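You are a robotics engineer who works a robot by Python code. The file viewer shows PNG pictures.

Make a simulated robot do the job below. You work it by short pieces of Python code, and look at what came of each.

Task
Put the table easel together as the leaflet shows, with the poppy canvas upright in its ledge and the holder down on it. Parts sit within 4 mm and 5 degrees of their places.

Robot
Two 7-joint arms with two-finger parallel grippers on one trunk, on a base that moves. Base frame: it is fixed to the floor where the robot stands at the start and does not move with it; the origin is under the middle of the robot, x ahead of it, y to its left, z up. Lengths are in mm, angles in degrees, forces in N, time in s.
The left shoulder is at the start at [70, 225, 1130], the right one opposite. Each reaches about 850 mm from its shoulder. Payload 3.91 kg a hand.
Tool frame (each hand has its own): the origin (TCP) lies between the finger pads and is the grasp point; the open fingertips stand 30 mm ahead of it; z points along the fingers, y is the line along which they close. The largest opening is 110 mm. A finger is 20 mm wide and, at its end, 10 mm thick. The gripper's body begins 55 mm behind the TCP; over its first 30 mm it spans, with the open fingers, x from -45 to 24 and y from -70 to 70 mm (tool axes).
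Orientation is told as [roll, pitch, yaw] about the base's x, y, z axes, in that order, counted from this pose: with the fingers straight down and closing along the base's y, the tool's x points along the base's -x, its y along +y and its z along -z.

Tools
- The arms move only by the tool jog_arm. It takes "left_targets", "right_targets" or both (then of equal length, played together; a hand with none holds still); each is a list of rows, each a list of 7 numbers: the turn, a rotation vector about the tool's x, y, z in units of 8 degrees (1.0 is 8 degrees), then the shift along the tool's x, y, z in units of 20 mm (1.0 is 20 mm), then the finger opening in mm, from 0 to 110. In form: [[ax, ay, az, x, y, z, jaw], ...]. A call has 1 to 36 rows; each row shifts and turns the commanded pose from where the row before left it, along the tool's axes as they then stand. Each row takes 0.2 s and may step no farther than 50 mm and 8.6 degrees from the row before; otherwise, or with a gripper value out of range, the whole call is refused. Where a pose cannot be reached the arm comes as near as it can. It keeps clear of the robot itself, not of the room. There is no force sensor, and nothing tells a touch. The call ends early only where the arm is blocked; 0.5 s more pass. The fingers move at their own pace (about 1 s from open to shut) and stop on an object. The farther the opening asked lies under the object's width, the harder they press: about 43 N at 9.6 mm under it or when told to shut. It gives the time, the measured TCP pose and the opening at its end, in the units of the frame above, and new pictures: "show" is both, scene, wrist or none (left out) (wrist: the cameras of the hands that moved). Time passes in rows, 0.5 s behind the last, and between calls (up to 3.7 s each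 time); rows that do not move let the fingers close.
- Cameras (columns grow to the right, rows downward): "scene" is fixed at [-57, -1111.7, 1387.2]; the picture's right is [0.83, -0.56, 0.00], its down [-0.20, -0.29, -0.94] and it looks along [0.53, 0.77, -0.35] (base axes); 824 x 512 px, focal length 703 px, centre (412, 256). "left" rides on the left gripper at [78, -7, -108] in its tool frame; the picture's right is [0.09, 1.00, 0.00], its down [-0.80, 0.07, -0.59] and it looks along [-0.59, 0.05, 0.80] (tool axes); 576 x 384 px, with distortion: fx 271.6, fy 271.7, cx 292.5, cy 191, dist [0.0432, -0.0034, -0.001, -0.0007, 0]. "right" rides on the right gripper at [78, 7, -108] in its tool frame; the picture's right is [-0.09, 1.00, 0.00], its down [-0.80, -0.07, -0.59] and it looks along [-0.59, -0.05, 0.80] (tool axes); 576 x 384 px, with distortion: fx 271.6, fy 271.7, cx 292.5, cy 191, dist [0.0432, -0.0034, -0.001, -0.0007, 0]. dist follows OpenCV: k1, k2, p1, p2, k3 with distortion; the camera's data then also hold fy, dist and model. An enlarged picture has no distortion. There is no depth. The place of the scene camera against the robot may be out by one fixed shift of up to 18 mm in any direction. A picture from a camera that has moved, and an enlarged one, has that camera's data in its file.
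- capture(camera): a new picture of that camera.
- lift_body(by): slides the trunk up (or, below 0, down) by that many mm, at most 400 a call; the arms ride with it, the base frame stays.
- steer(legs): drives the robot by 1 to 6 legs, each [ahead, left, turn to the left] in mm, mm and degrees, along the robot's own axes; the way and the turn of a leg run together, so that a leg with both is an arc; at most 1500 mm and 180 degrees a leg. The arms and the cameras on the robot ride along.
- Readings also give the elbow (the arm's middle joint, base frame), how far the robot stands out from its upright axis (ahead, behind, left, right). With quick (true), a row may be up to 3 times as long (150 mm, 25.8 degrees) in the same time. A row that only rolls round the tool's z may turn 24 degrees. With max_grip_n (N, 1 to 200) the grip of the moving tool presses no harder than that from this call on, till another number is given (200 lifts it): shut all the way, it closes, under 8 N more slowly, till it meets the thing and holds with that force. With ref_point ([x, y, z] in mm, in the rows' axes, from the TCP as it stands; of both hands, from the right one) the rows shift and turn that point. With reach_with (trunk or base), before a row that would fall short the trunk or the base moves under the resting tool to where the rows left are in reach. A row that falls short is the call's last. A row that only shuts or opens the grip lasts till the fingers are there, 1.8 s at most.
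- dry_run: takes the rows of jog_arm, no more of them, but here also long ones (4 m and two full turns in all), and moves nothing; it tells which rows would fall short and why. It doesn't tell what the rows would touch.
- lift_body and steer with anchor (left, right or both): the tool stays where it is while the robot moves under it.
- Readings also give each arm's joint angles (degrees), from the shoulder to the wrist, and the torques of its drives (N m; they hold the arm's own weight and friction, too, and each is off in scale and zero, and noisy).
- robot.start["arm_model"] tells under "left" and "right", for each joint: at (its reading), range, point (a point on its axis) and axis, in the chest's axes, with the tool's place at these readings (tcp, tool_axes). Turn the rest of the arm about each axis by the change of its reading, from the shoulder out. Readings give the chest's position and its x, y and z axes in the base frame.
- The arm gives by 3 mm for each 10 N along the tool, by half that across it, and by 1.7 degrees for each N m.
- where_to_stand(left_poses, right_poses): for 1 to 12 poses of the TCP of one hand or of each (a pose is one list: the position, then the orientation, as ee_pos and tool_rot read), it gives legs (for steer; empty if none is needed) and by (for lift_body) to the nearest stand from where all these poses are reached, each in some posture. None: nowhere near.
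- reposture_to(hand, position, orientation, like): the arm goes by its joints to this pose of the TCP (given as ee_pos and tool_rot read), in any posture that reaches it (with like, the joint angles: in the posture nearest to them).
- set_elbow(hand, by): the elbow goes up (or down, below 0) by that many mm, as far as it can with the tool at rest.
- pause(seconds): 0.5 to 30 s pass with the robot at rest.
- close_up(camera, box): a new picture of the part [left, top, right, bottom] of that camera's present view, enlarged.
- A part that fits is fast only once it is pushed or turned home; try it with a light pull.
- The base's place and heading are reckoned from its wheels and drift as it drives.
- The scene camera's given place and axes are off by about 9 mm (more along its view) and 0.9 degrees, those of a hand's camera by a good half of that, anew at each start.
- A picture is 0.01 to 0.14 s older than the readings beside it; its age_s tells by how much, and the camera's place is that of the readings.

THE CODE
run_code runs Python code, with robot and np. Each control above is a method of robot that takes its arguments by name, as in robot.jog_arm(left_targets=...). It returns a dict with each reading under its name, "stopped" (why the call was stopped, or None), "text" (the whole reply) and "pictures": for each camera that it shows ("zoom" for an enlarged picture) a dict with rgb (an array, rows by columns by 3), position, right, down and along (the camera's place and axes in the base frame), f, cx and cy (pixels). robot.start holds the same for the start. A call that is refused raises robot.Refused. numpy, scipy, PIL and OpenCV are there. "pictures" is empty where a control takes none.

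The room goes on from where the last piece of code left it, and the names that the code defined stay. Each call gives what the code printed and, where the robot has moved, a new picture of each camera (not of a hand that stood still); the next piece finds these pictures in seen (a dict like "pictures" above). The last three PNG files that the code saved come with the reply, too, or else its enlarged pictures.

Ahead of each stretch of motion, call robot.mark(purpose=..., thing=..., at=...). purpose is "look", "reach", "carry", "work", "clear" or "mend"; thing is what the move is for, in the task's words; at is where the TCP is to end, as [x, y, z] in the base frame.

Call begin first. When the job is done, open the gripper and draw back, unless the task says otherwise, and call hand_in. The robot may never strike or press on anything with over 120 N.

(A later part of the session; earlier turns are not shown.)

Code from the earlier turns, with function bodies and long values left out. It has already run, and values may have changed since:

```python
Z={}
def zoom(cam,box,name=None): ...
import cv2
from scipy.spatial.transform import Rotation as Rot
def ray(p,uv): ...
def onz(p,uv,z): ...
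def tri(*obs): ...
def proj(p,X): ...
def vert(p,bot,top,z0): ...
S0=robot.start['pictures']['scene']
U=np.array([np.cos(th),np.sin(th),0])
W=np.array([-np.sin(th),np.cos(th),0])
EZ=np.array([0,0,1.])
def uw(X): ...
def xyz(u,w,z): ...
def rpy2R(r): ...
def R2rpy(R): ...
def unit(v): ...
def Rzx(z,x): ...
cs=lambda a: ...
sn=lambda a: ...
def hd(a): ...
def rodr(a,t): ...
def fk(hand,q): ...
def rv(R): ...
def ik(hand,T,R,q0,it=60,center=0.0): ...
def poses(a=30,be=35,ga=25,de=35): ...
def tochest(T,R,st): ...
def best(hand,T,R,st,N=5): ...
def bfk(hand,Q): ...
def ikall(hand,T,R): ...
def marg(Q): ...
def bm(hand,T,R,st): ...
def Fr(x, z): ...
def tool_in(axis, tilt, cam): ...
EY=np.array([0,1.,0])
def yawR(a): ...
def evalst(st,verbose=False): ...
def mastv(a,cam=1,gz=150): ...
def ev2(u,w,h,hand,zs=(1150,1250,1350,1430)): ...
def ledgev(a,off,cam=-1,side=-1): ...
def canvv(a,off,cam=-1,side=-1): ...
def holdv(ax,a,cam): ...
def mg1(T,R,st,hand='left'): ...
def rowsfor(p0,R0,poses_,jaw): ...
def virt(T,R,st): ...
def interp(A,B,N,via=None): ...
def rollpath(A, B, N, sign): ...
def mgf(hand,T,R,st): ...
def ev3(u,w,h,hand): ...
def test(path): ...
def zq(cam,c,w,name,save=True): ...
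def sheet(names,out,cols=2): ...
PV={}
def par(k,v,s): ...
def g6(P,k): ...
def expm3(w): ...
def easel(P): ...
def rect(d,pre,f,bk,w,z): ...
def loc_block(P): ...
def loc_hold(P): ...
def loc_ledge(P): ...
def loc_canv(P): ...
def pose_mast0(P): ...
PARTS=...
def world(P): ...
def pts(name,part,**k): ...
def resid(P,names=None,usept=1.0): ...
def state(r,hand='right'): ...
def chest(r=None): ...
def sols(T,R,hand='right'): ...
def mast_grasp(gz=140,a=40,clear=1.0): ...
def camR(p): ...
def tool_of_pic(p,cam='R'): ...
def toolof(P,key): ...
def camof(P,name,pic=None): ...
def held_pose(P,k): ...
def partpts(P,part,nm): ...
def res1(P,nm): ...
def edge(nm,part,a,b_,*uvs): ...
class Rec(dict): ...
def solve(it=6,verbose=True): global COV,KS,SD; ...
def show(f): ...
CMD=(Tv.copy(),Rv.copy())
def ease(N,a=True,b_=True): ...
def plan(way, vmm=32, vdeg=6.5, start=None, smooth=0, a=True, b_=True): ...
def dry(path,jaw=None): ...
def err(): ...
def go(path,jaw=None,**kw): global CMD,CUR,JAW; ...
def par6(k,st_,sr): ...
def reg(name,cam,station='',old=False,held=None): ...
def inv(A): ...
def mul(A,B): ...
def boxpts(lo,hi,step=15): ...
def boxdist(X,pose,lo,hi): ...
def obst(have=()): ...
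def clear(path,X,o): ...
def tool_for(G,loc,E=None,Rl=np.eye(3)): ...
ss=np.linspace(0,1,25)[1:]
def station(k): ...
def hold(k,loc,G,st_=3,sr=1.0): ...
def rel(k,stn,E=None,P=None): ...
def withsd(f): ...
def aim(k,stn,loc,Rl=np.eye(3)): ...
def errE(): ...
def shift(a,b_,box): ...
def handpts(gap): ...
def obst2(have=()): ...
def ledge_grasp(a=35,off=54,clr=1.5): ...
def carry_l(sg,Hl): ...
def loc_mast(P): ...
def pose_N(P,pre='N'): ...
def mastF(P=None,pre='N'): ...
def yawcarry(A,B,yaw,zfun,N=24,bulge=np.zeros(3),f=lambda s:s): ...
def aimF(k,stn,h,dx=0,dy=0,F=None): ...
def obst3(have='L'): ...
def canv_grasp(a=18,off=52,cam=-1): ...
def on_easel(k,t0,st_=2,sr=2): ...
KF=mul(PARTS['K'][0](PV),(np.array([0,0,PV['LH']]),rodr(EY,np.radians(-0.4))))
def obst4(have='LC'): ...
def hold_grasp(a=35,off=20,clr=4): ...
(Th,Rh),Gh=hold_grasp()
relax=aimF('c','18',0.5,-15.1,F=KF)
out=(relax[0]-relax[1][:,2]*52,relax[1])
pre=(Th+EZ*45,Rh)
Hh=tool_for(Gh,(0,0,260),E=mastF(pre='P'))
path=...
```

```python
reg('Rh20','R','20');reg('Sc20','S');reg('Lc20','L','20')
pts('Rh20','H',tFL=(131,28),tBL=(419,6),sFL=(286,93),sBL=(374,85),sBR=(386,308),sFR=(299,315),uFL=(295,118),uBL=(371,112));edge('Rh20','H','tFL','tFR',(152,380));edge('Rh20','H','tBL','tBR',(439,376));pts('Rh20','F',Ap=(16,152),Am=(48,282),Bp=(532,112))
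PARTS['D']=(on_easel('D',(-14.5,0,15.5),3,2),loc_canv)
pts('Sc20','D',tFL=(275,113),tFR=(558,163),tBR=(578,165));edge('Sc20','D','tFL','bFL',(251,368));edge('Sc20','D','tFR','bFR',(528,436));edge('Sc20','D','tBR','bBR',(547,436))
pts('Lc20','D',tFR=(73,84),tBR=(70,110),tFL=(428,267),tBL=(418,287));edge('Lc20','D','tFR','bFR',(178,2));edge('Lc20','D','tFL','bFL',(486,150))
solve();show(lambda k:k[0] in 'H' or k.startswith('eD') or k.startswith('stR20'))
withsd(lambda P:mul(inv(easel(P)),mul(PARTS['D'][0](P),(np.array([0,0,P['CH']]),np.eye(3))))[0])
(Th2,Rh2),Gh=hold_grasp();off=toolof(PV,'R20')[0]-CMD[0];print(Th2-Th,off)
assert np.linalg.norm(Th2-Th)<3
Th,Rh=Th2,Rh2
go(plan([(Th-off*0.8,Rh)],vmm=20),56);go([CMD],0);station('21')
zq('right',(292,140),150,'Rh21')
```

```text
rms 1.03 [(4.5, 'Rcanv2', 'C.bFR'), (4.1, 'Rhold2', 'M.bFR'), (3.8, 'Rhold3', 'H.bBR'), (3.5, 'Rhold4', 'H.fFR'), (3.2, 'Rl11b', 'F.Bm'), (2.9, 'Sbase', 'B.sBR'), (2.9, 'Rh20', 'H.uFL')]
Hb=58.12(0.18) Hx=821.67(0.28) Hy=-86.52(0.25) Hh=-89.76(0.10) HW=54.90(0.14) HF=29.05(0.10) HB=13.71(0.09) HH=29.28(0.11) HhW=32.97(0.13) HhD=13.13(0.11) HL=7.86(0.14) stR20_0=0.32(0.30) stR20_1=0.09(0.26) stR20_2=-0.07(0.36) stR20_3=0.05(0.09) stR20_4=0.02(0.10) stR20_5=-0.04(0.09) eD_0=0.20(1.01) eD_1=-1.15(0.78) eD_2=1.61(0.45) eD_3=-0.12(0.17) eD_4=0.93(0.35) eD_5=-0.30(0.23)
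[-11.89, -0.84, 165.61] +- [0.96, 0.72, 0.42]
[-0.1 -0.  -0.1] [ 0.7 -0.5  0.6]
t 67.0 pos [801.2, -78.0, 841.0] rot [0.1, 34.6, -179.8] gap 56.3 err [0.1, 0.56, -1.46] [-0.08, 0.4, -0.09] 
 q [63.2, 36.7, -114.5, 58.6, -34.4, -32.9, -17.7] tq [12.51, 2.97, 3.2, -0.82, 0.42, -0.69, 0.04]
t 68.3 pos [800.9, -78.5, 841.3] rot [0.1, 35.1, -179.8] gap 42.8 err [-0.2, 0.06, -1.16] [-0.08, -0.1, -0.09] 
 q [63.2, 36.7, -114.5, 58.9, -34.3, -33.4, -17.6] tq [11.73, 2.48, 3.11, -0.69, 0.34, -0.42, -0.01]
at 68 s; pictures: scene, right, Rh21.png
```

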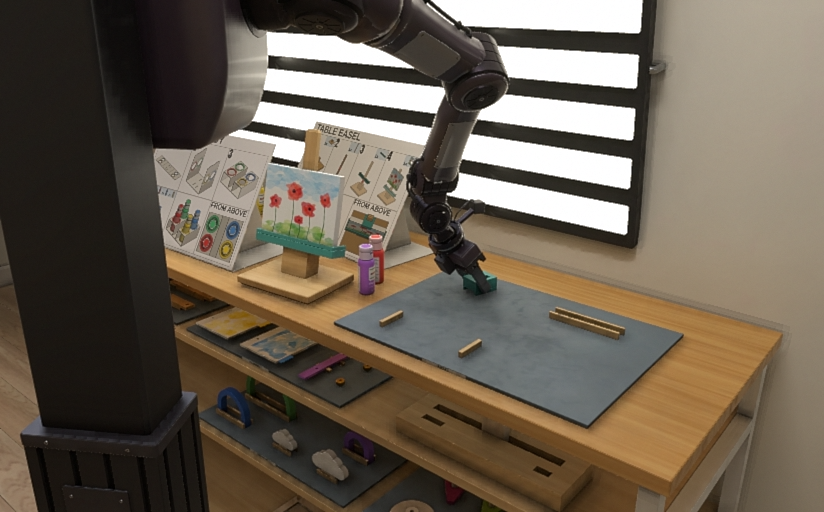

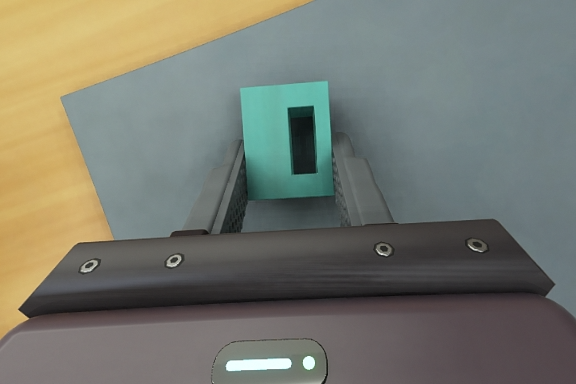

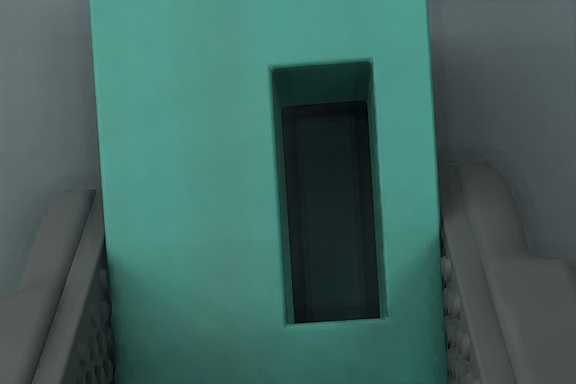

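```python
hold('h',loc_hold,Gh,1.5,0.8)
PF=mastF(pre='P');Hh=tool_for(Gh,(0,0,256),E=PF)
uph=(CMD[0]+EZ*60,CMD[1]);top=(Hh[0]+EZ*18,Hh[1])
sg2=yawcarry(uph,top,111.6,lambda s_:uph[0][2]+(top[0][2]+8-uph[0][2])*(1-(1-min(1,s_/0.8))**1.6)-8*s_**6)
path=plan([uph]+sg2+[Hh],vmm=36,vdeg=7.5,smooth=8)
Xh=boxpts((-29.5,-28,0),(14,28,30),7)@Gh[1].T+Gh[0];cl=clear(path[2:-2],Xh,obst4('LCH'));d=dry(path+[tool_for(Gh,(0,0,152),E=PF)]);print(len(path),d,cl)
assert d.startswith('every') and min(v[0] for v in cl.values())>15
robot.mark(purpose="carry",thing="holder",at=[float(x) for x in tool_for(Gh,(0,0,158),E=PF)[0]])
go(path);station('22')
zq('right',(292,140),190,'Rh22');zq('scene',(312,135),137,'Sh22');zq('left',(145,148),110,'Lh22')
```

```text
19 every row is in reach {'table': (76, 0), 'violet': (127, 3), 'red': (116, 3), 'block': (253, 5), 'plate': (216, 2), 'leafE': (119, 5), 'leafC': (147, 14), 'leafCf': (200, 14), 'mast': (26, 14), 'ledgeE': (188, 4), 'canvE': (97, 8), 'rack': (170, 0)}
t 72.6 pos [606.6, 185.7, 1161.1] rot [-15.6, 34.3, -77.0] gap 42.8 err [1.79, 0.77, 0.28] [0.04, 0.42, 0.1] 
 q [98.3, 30.3, -108.5, 70.5, -45.5, 32.9, -96.3] tq [14.78, -0.44, 5.96, -2.69, 1.08, 0.32, 0.04]
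at 73 s; pictures: scene, right, Rh22.png, Sh22.png, Lh22.png
```

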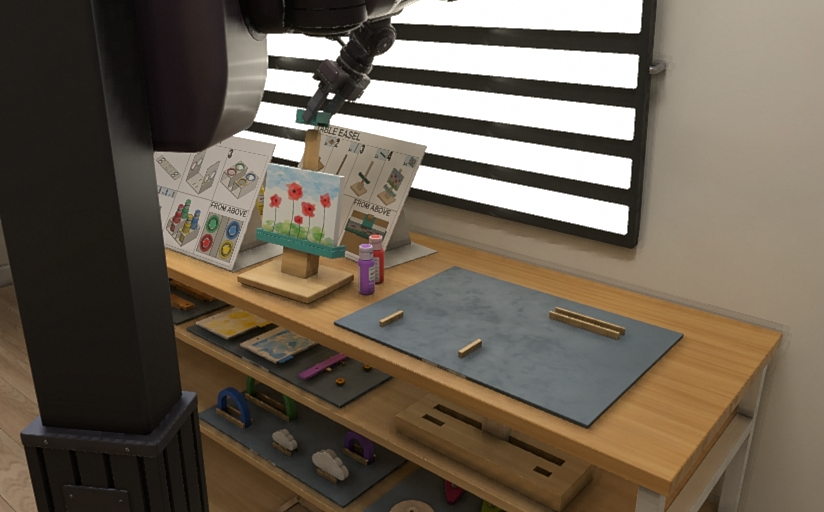

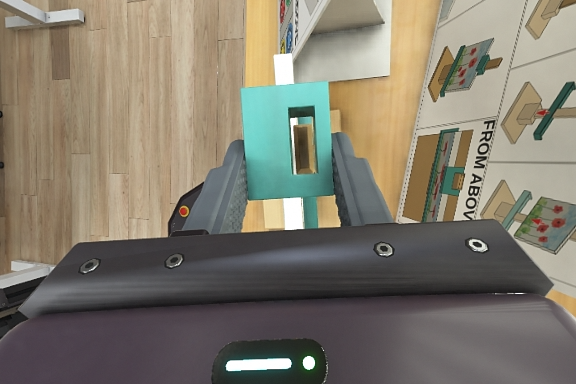

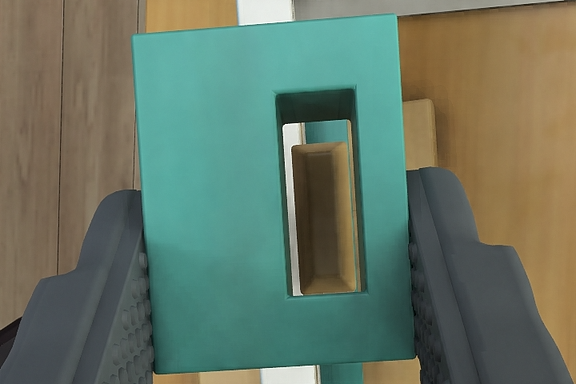

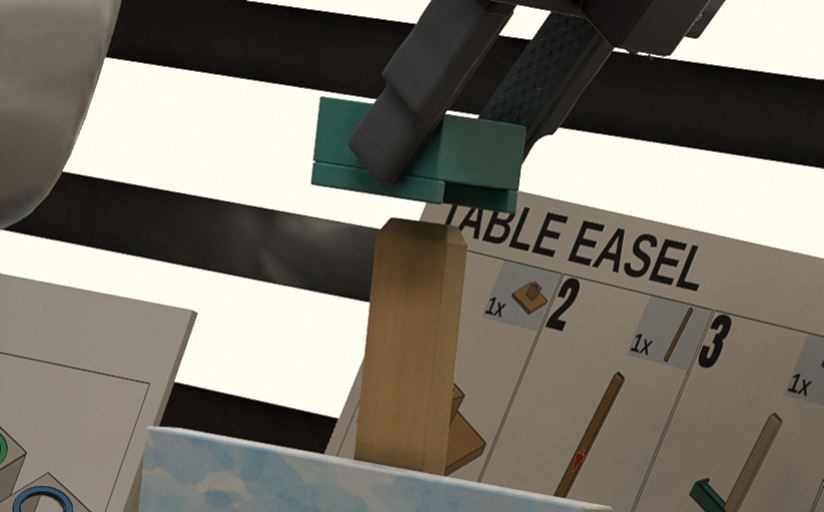

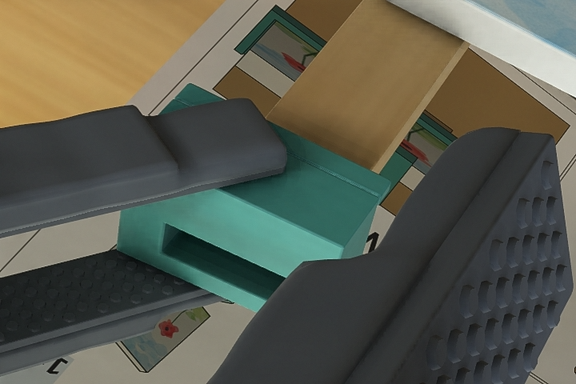

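```python
reg('Rh22','R','22');reg('Sh22','S',held='22');reg('Lh22','L','22',held='22')
par('Qrx',0,0.7);par('Qry',0.7,0.7);par('Qrz',0,0.7);PARTS['Q']=(lambda P:pose_N(P,'Q'),loc_mast)
pts('Rh22','h',tFL=(132,35),tBL=(397,14),tBR=(415,359),tFR=(154,374),sFL=(276,93),sBL=(356,86),sBR=(366,292),sFR=(287,297),uFL=(282,124),uBL=(351,119))
pts('Rh22','Q',tFL=(291,145),tBL=(348,141));edge('Rh22','Q','tFL','tFR',(301,290));edge('Rh22','Q','tBL','tBR',(358,288))
edge('Rh22','D','tFL','tFR',(238,4),(262,380));edge('Rh22','D','tBL','tBR',(293,4),(316,380))
pts('Sh22','h',tFL=(320,97),fFL=(311,184),tFR=(443,116),fFR=(436,203),tBR=(526,126),fBR=(516,213))
pts('Sh22','Q',tFL=(375,234),tFR=(445,243),tBR=(467,244));pts('Sh22','D',tFL=(148,428))
pts('Lh22','h',tBR=(117,247),sFR=(165,222),sBR=(161,254),fFL=(392,180),fFR=(189,84));edge('Lh22','Q','tFR','bFR',(361,2),(267,117));edge('Lh22','D','tBL','tBR',(390,2),(573,96))
solve();show(lambda k:k[0] in 'Q' or k.startswith('gh') or k.startswith('eD') or k.startswith('stR22'))
QF=mastF(pre='Q')
withsd(lambda P:rel('h','22',E=mul(mastF(P,'Q'),(np.array([0,0,P['ML']-P['Nd']]),np.eye(3))),P=P))
ct=withsd(lambda P:mul(inv(mastF(P,'Q')),mul(PARTS['D'][0](P),(np.array([-P['CT']/2,0,P['CH']]),np.eye(3))))[0])
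```

```text
rms 1.02 [(4.6, 'Rcanv2', 'C.bFR'), (4.1, 'Rhold2', 'M.bFR'), (3.9, 'Rhold3', 'H.bBR'), (3.5, 'Rhold4', 'H.fFR'), (3.3, 'Rhold4', 'H.sFR'), (3.3, 'Rl11b', 'F.Bm'), (2.9, 'Sbase', 'B.sBR')]
eD_0=0.40(0.82) eD_1=-0.96(0.56) eD_2=1.29(0.36) eD_3=-0.16(0.14) eD_4=1.12(0.32) eD_5=-0.30(0.17) gh_0=0.08(0.14) gh_1=-0.18(0.20) gh_2=-0.26(0.39) gh_3=0.29(0.24) gh_4=-0.08(0.29) gh_5=-0.35(0.13) stR22_0=-0.10(0.32) stR22_1=0.07(0.34) stR22_2=-0.21(0.35) stR22_3=0.03(0.09) stR22_4=0.01(0.10) stR22_5=0.03(0.09) Qrx=-0.13(0.08) Qry=0.88(0.15) Qrz=0.10(0.39)
[-0.26, -1.51, 7.42, 0.64, 0.02, -0.44] +- [0.19, 0.18, 0.32, 0.24, 0.3, 0.4]
[-22.38, -0.89, 165.15] +- [0.28, 0.44, 0.32]
at 73 s; pictures: none, as the robot has not moved
```

```python
path=plan([aimF('h','22',249,F=QF),aimF('h','22',215,-0.2,F=QF)],vmm=9,b_=False)
path+=plan([aimF('h','22',163,-0.3,F=QF)],vmm=12,start=path[-1],a=False)
print(len(path));go(path);e=errE()
if e[2]<2.6:
    robot.mark(purpose="work",thing="holder",at=[float(x) for x in aimF('h','22',157.3,F=QF)[0]])
    go(plan([aimF('h','22',154,-0.3,F=QF)],vmm=4));e=errE()
station('23')
zq('scene',(308,165),137,'Sh23');zq('left',(165,130),120,'Lh23');zq('right',(292,130),230,'Rh23')
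```

```text
10
t 75.4 pos [586.2, 179.8, 1070.2] rot [-15.1, 33.7, -76.1] gap 42.8 err [0.89, 0.96, 0.73] [0.04, 0.09, 0.15] 
 q [89.5, 28.6, -111.4, 69.9, -37.7, 27.5, -97.7] tq [14.64, 0.57, 5.61, -1.88, 1.08, 0.41, -0.03]
  err in easel axes (back,left,up) [1.  0.6 1. ] [0.04, 0.07, 0.16]
t 76.3 pos [584.9, 179.2, 1065.2] rot [-15.0, 33.8, -76.3] gap 42.8 err [1.41, 1.11, 4.51] [0.16, 0.03, -0.11] 
 q [88.7, 28.5, -111.4, 69.6, -37.0, 27.3, -97.9] tq [12.38, -0.31, 3.68, -1.25, 0.35, 0.11, -0.14]
  err in easel axes (back,left,up) [0.8 0.5 4.8] [0.18, -0.03, -0.07]
at 76 s; pictures: scene, right, Sh23.png, Lh23.png, Rh23.png
```

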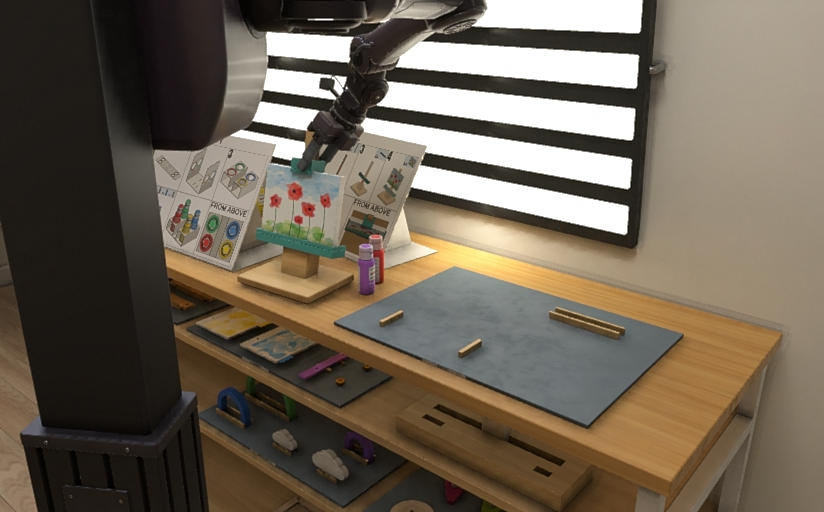

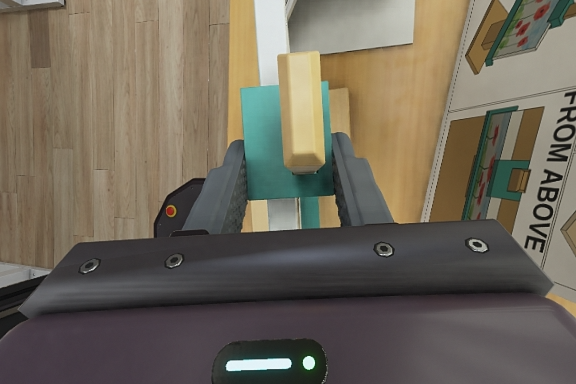

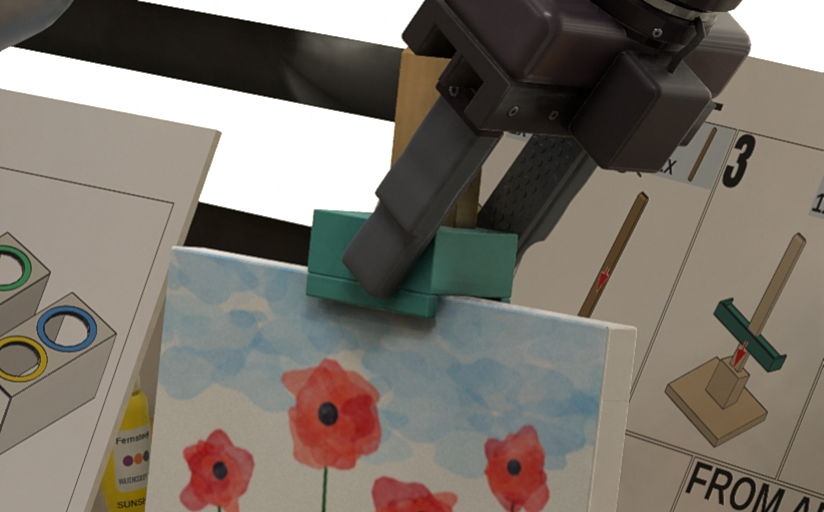

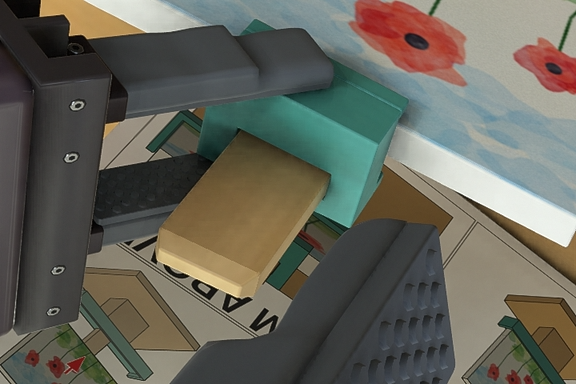

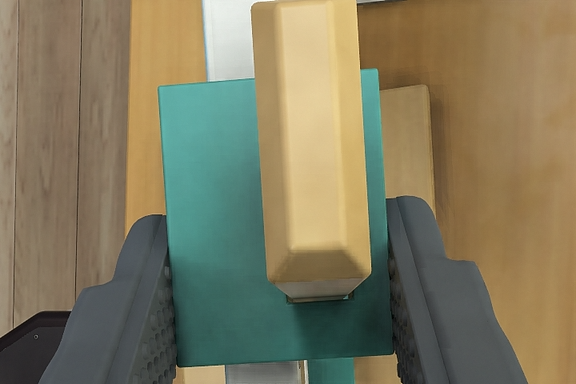

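```python
relax=aimF('h','22',157,-0.3,F=QF)
o1=(relax[0]-relax[1][:,2]*70,relax[1]);o2=(o1[0]-relax[1][:,2]*25-W*110-U*45+EZ*5,relax[1])
path=plan([o1,o2],vmm=32,smooth=8,start=relax)
print(clear(path[1:],handpts(64),obst4('LCH')),dry([relax]+path))
robot.mark(purpose="clear",thing="holder",at=[float(x) for x in o2[0]])
go([relax,relax],[30,64])
go(path,[64]*3+[110]*(len(path)-3));station('24')
zq('scene',(303,215),290,'Sf');zq('scene',(308,165),137,'Sf2');zq('left',(180,105),200,'Lf')
```

```text
{'table': (245, 0), 'violet': (184, 0), 'red': (167, 0), 'block': (189, 0), 'plate': (230, 0), 'leafE': (152, 0), 'leafC': (156, 0), 'leafCf': (176, 0), 'mast': (17, 0), 'ledgeE': (167, 0), 'canvE': (29, 0), 'rack': (433, 6)} every row is in reach
t 77.4 pos [586.0, 177.8, 1063.6] rot [-15.3, 33.8, -76.4] gap 63.9 err [1.9, -0.54, -0.02] [0.1, 0.28, -0.04] 
 q [88.7, 28.8, -111.4, 69.9, -37.0, 27.2, -97.9] tq [14.88, 0.66, 5.9, -0.91, 0.99, 0.33, 0.02]
t 80.1 pos [607.4, 17.1, 1145.5] rot [-15.3, 33.9, -76.3] gap 110.2 err [1.25, 0.28, 0.49] [0.19, 0.3, 0.06] 
 q [102.0, 61.7, -111.3, 102.5, -48.2, 25.9, -102.1] tq [10.31, -1.24, 6.25, -0.65, 0.99, 0.39, 0.04]
at 80 s; pictures: scene, right, Sf.png, Sf2.png, Lf.png
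```

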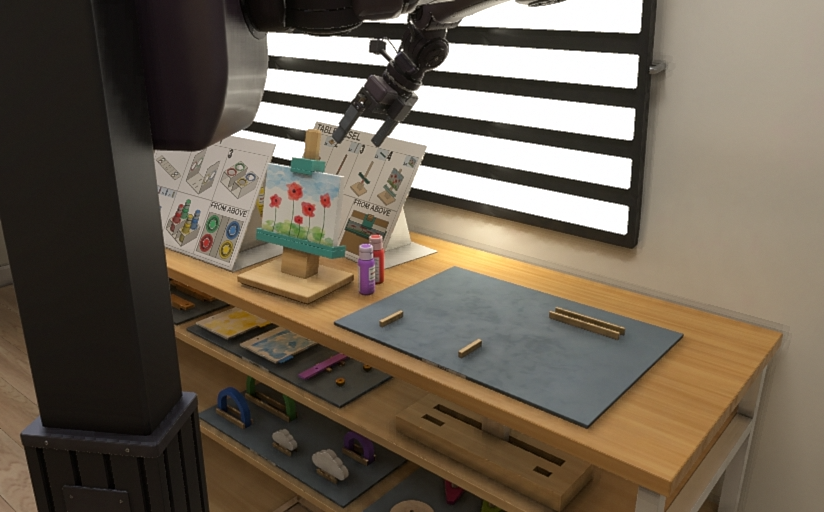

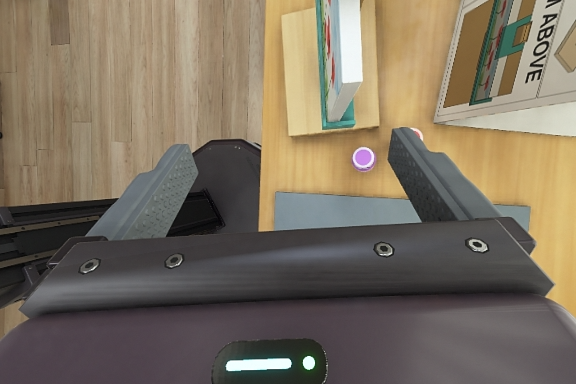

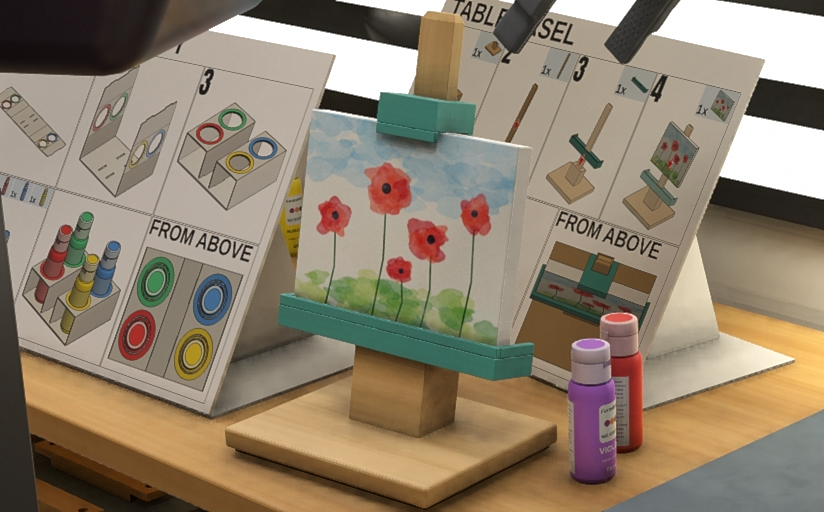

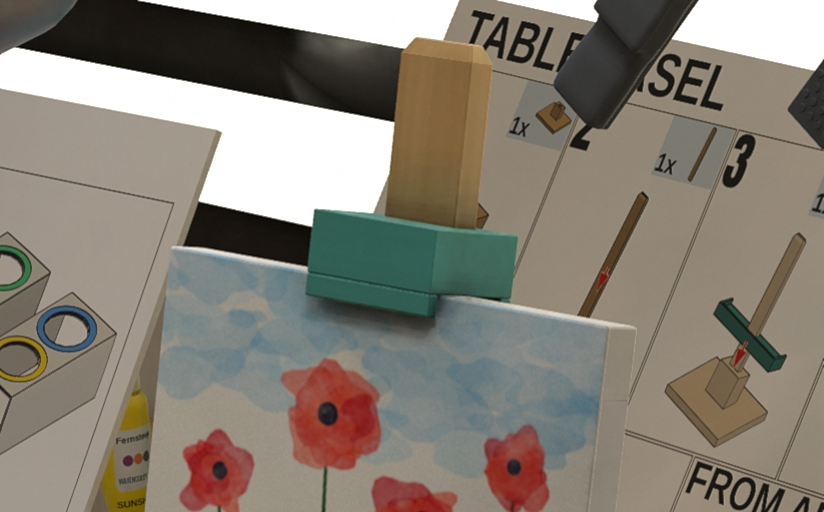

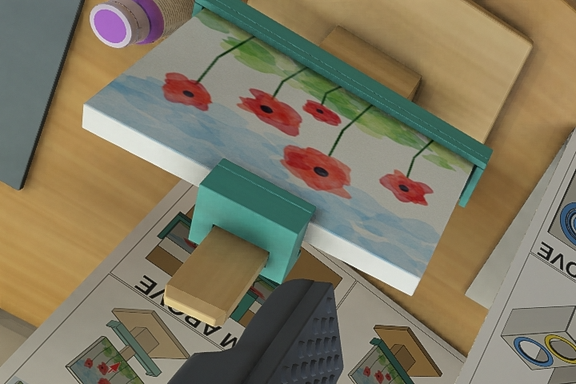

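```python
PARTS['J']=(on_easel('J',(0,0,157.3),5,3),loc_hold)
reg('Sf2','S');reg('Lf','L','24')
pts('Sf2','J',tFL=(315,209),fFL=(306,295),tFR=(439,229),fFR=(433,317),tBR=(517,236),bFL=(308,272),bFR=(435,294));pts('Sf2','D',tFL=(172,247),tFR=(610,326),tBR=(636,327));pts('Sf2','Q',tFL=(400,55),tFR=(469,64),tBR=(491,64))
pts('Lf','J',fFR=(223,158),fFL=(316,207),tFR=(200,186),tFL=(298,236),tBR=(190,239),tBL=(281,285));pts('Lf','D',tFR=(84,104),tBR=(82,127),tFL=(421,277),tBL=(412,296));pts('Lf','B',bFR=(337,26),bFL=(421,77))
solve();show(lambda k:k[:2] in('eJ','eD','eK') or k[0]=='Q' or k=='Ot')
withsd(lambda P:(lambda A:np.r_[A[0]+A[1][:,2]*P['HL']-[0,0,P['CH']],np.degrees(Rot.from_matrix(A[1]).as_rotvec())])(mul(inv(PARTS['D'][0](P)),PARTS['J'][0](P))))
zq('scene',(303,240),137,'Sf3',False);print('base shift px',shift('Sm6','Sf3',(30,440,200,485)),shift('Sm6','Sf3',(745,280,799,340)))
A=cv2.cvtColor(S0['rgb'],cv2.COLOR_RGB2GRAY);Z['s0']=S0;Z['s1']=seen['scene']
print('sticks, bottles, leaflet',[shift('s0','s1',b_) for b_ in[(375,308,408,329),(455,340,476,360),(357,240,386,296),(200,200,240,260)]])
zq('right',(340,85),130,'Rf')
```

```text
rms 1.03 [(4.6, 'Rcanv2', 'C.bFR'), (4.1, 'Rhold2', 'M.bFR'), (4.0, 'Rhold3', 'H.bBR'), (3.5, 'Rhold4', 'H.fFR'), (3.3, 'Rhold4', 'H.sFR'), (3.3, 'Rl11b', 'F.Bm'), (3.1, 'Sf2', 'D.tFR')]
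Ot=11.74(0.15) eK_0=0.08(0.32) eK_1=0.25(0.24) eK_2=0.89(0.24) eK_3=-0.03(0.09) eK_4=0.67(0.40) eK_5=-0.00(0.14) eD_0=0.19(0.72) eD_1=-1.06(0.41) eD_2=1.28(0.30) eD_3=-0.17(0.10) eD_4=1.17(0.29) eD_5=-0.25(0.15) Qrx=-0.13(0.08) Qry=0.86(0.15) Qrz=0.08(0.38) eJ_0=3.54(0.63) eJ_1=0.06(0.44) eJ_2=0.48(0.32) eJ_3=-0.22(0.32) eJ_4=1.48(0.54) eJ_5=1.23(0.43)
[15.01, 0.79, 0.61, -0.07, 0.3, 1.48] +- [0.41, 0.35, 0.34, 0.33, 0.58, 0.44]
base shift px (np.float32(-0.19), np.float32(0.23), 0.991) (np.float32(0.08), np.float32(0.1), 0.963)
sticks, bottles, leaflet [(np.float32(-0.12), np.float32(-0.07), 0.989), (np.float32(-0.13), np.float32(-0.09), 0.825), (np.float32(-0.13), np.float32(0.07), 0.923), (np.float32(-0.01), np.float32(0.01), 0.988)]
at 80 s; pictures: Rf.png
```

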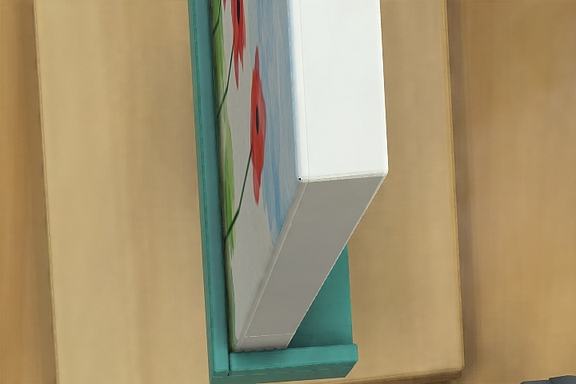

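```python
from scipy.ndimage import map_coordinates,gaussian_filter
def measure(nm,part,a,b_,lo=0.12,hi=0.88,N=40,R_=4):
    c=camof(PV,nm);Wd=partpts(PV,part,nm);A,B=proj(c,np.array([Wd[part+'.'+a],Wd[part+'.'+b_]]))
    im=gaussian_filter(Z[nm]['rgb'].astype(float),(0.7,0.7,0));d=unit(B-A);nn=np.array([-d[1],d[0]]);t=np.arange(-R_,R_+.01,0.1);S_=[];O_=[]
    for s_ in np.linspace(lo,hi,N):
        X=A+(B-A)*s_
        if not(6<X[0]<im.shape[1]-6 and 6<X[1]<im.shape[0]-6):continue
        g=0
        for ch in range(3):
            pr=sum(map_coordinates(im[...,ch],[X[1]+nn[1]*t+d[1]*k,X[0]+nn[0]*t+d[0]*k],order=3,prefilter=False) for k in(-1,0,1));g=g+np.gradient(pr)**2
        j=g.argmax()
        if 2<j<len(t)-3:S_.append(s_);O_.append(t[j])
    S_=np.array(S_);O_=np.array(O_);ok=np.ones(len(S_),bool)
    for _ in range(4):
        p=np.polyfit(S_[ok],O_[ok],1);r_=O_-np.polyval(p,S_);ok=np.abs(r_)<max(0.25,2*r_[ok].std())
    L_=np.linalg.norm(B-A)
    # image turn of this edge per degree of back lean
    P=Wd[part+'.'+a];Qp=Wd[part+'.'+b_];Q2=P+rodr(easel(PV)[1][:,1],np.radians(1))@(Qp-P);sens=(proj(c,Q2)[0]-B)@nn/L_
    print(nm,part,a,b_,'n',ok.sum(),'off',round(np.polyval(p,0.5),2),'rms',round(r_[ok].std(),2),'len',round(L_),'extra lean deg',round(p[0]/L_/sens,2),'sens',round(np.degrees(sens),2))
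    return p[0]/L_/sens
reg('Sm11','S')
for nm in('Sbase','Sm6','Sm11'):
    for e_ in(('bFL','tFL'),('bFR','tFR'),('bBR','tBR')):measure(nm,'B',*e_)
for nm in('Rbase1','Rbase2'):measure(nm,'B','bFR','tFR')
measure('Rbase1','B','bFL','tFL')
for nm,lo,hi in(('Sm11',0.2,0.5),('Sm11t',0.5,0.97)):
    for e_ in(('bFL','tFL'),('bBR','tBR')):measure(nm,'N',*e_,lo,hi)
```

```text
Sbase B bFL tFL n 36 off -1.06 rms 0.11 len 161 extra lean deg 0.25 sens 0.7
Sbase B bFR tFR n 37 off -0.69 rms 0.73 len 164 extra lean deg -0.09 sens 0.67
Sbase B bBR tBR n 40 off -0.18 rms 0.11 len 139 extra lean deg 0.27 sens 0.66
Sm6 B bFL tFL n 36 off -1.11 rms 0.11 len 160 extra lean deg 0.25 sens 0.7
Sm6 B bFR tFR n 31 off -0.58 rms 0.25 len 164 extra lean deg 0.4 sens 0.67
Sm6 B bBR tBR n 40 off -0.3 rms 0.08 len 138 extra lean deg 0.23 sens 0.66
Sm11 B bFL tFL n 37 off -1.1 rms 0.1 len 160 extra lean deg 0.24 sens 0.7
Sm11 B bFR tFR n 37 off -0.45 rms 0.13 len 164 extra lean deg 0.37 sens 0.67
Sm11 B bBR tBR n 40 off -0.27 rms 0.08 len 138 extra lean deg 0.24 sens 0.66
Rbase1 B bFR tFR n 35 off 0.25 rms 0.24 len 66 extra lean deg 1.18 sens 0.8
Rbase2 B bFR tFR n 34 off 0.63 rms 0.11 len 68 extra lean deg -0.37 sens 1.43
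Rbase1 B bFL tFL n 40 off -0.18 rms 0.04 len 72 extra lean deg 0.27 sens 0.93
Sm11 N bFL tFL n 32 off -0.31 rms 0.17 len 816 extra lean deg -0.07 sens 0.68
Sm11 N bBR tBR n 36 off -0.96 rms 0.07 len 820 extra lean deg 0.0 sens 0.66
Sm11t N bFL tFL n 30 off -0.16 rms 0.06 len 816 extra lean deg 0.07 sens 0.68
Sm11t N bBR tBR n 28 off -1.01 rms 0.06 len 820 extra lean deg -0.02 sens 0.66
at 80 s; pictures: none, as the robot has not moved
```

Request:
hand_in()

```text
Handed in.
```

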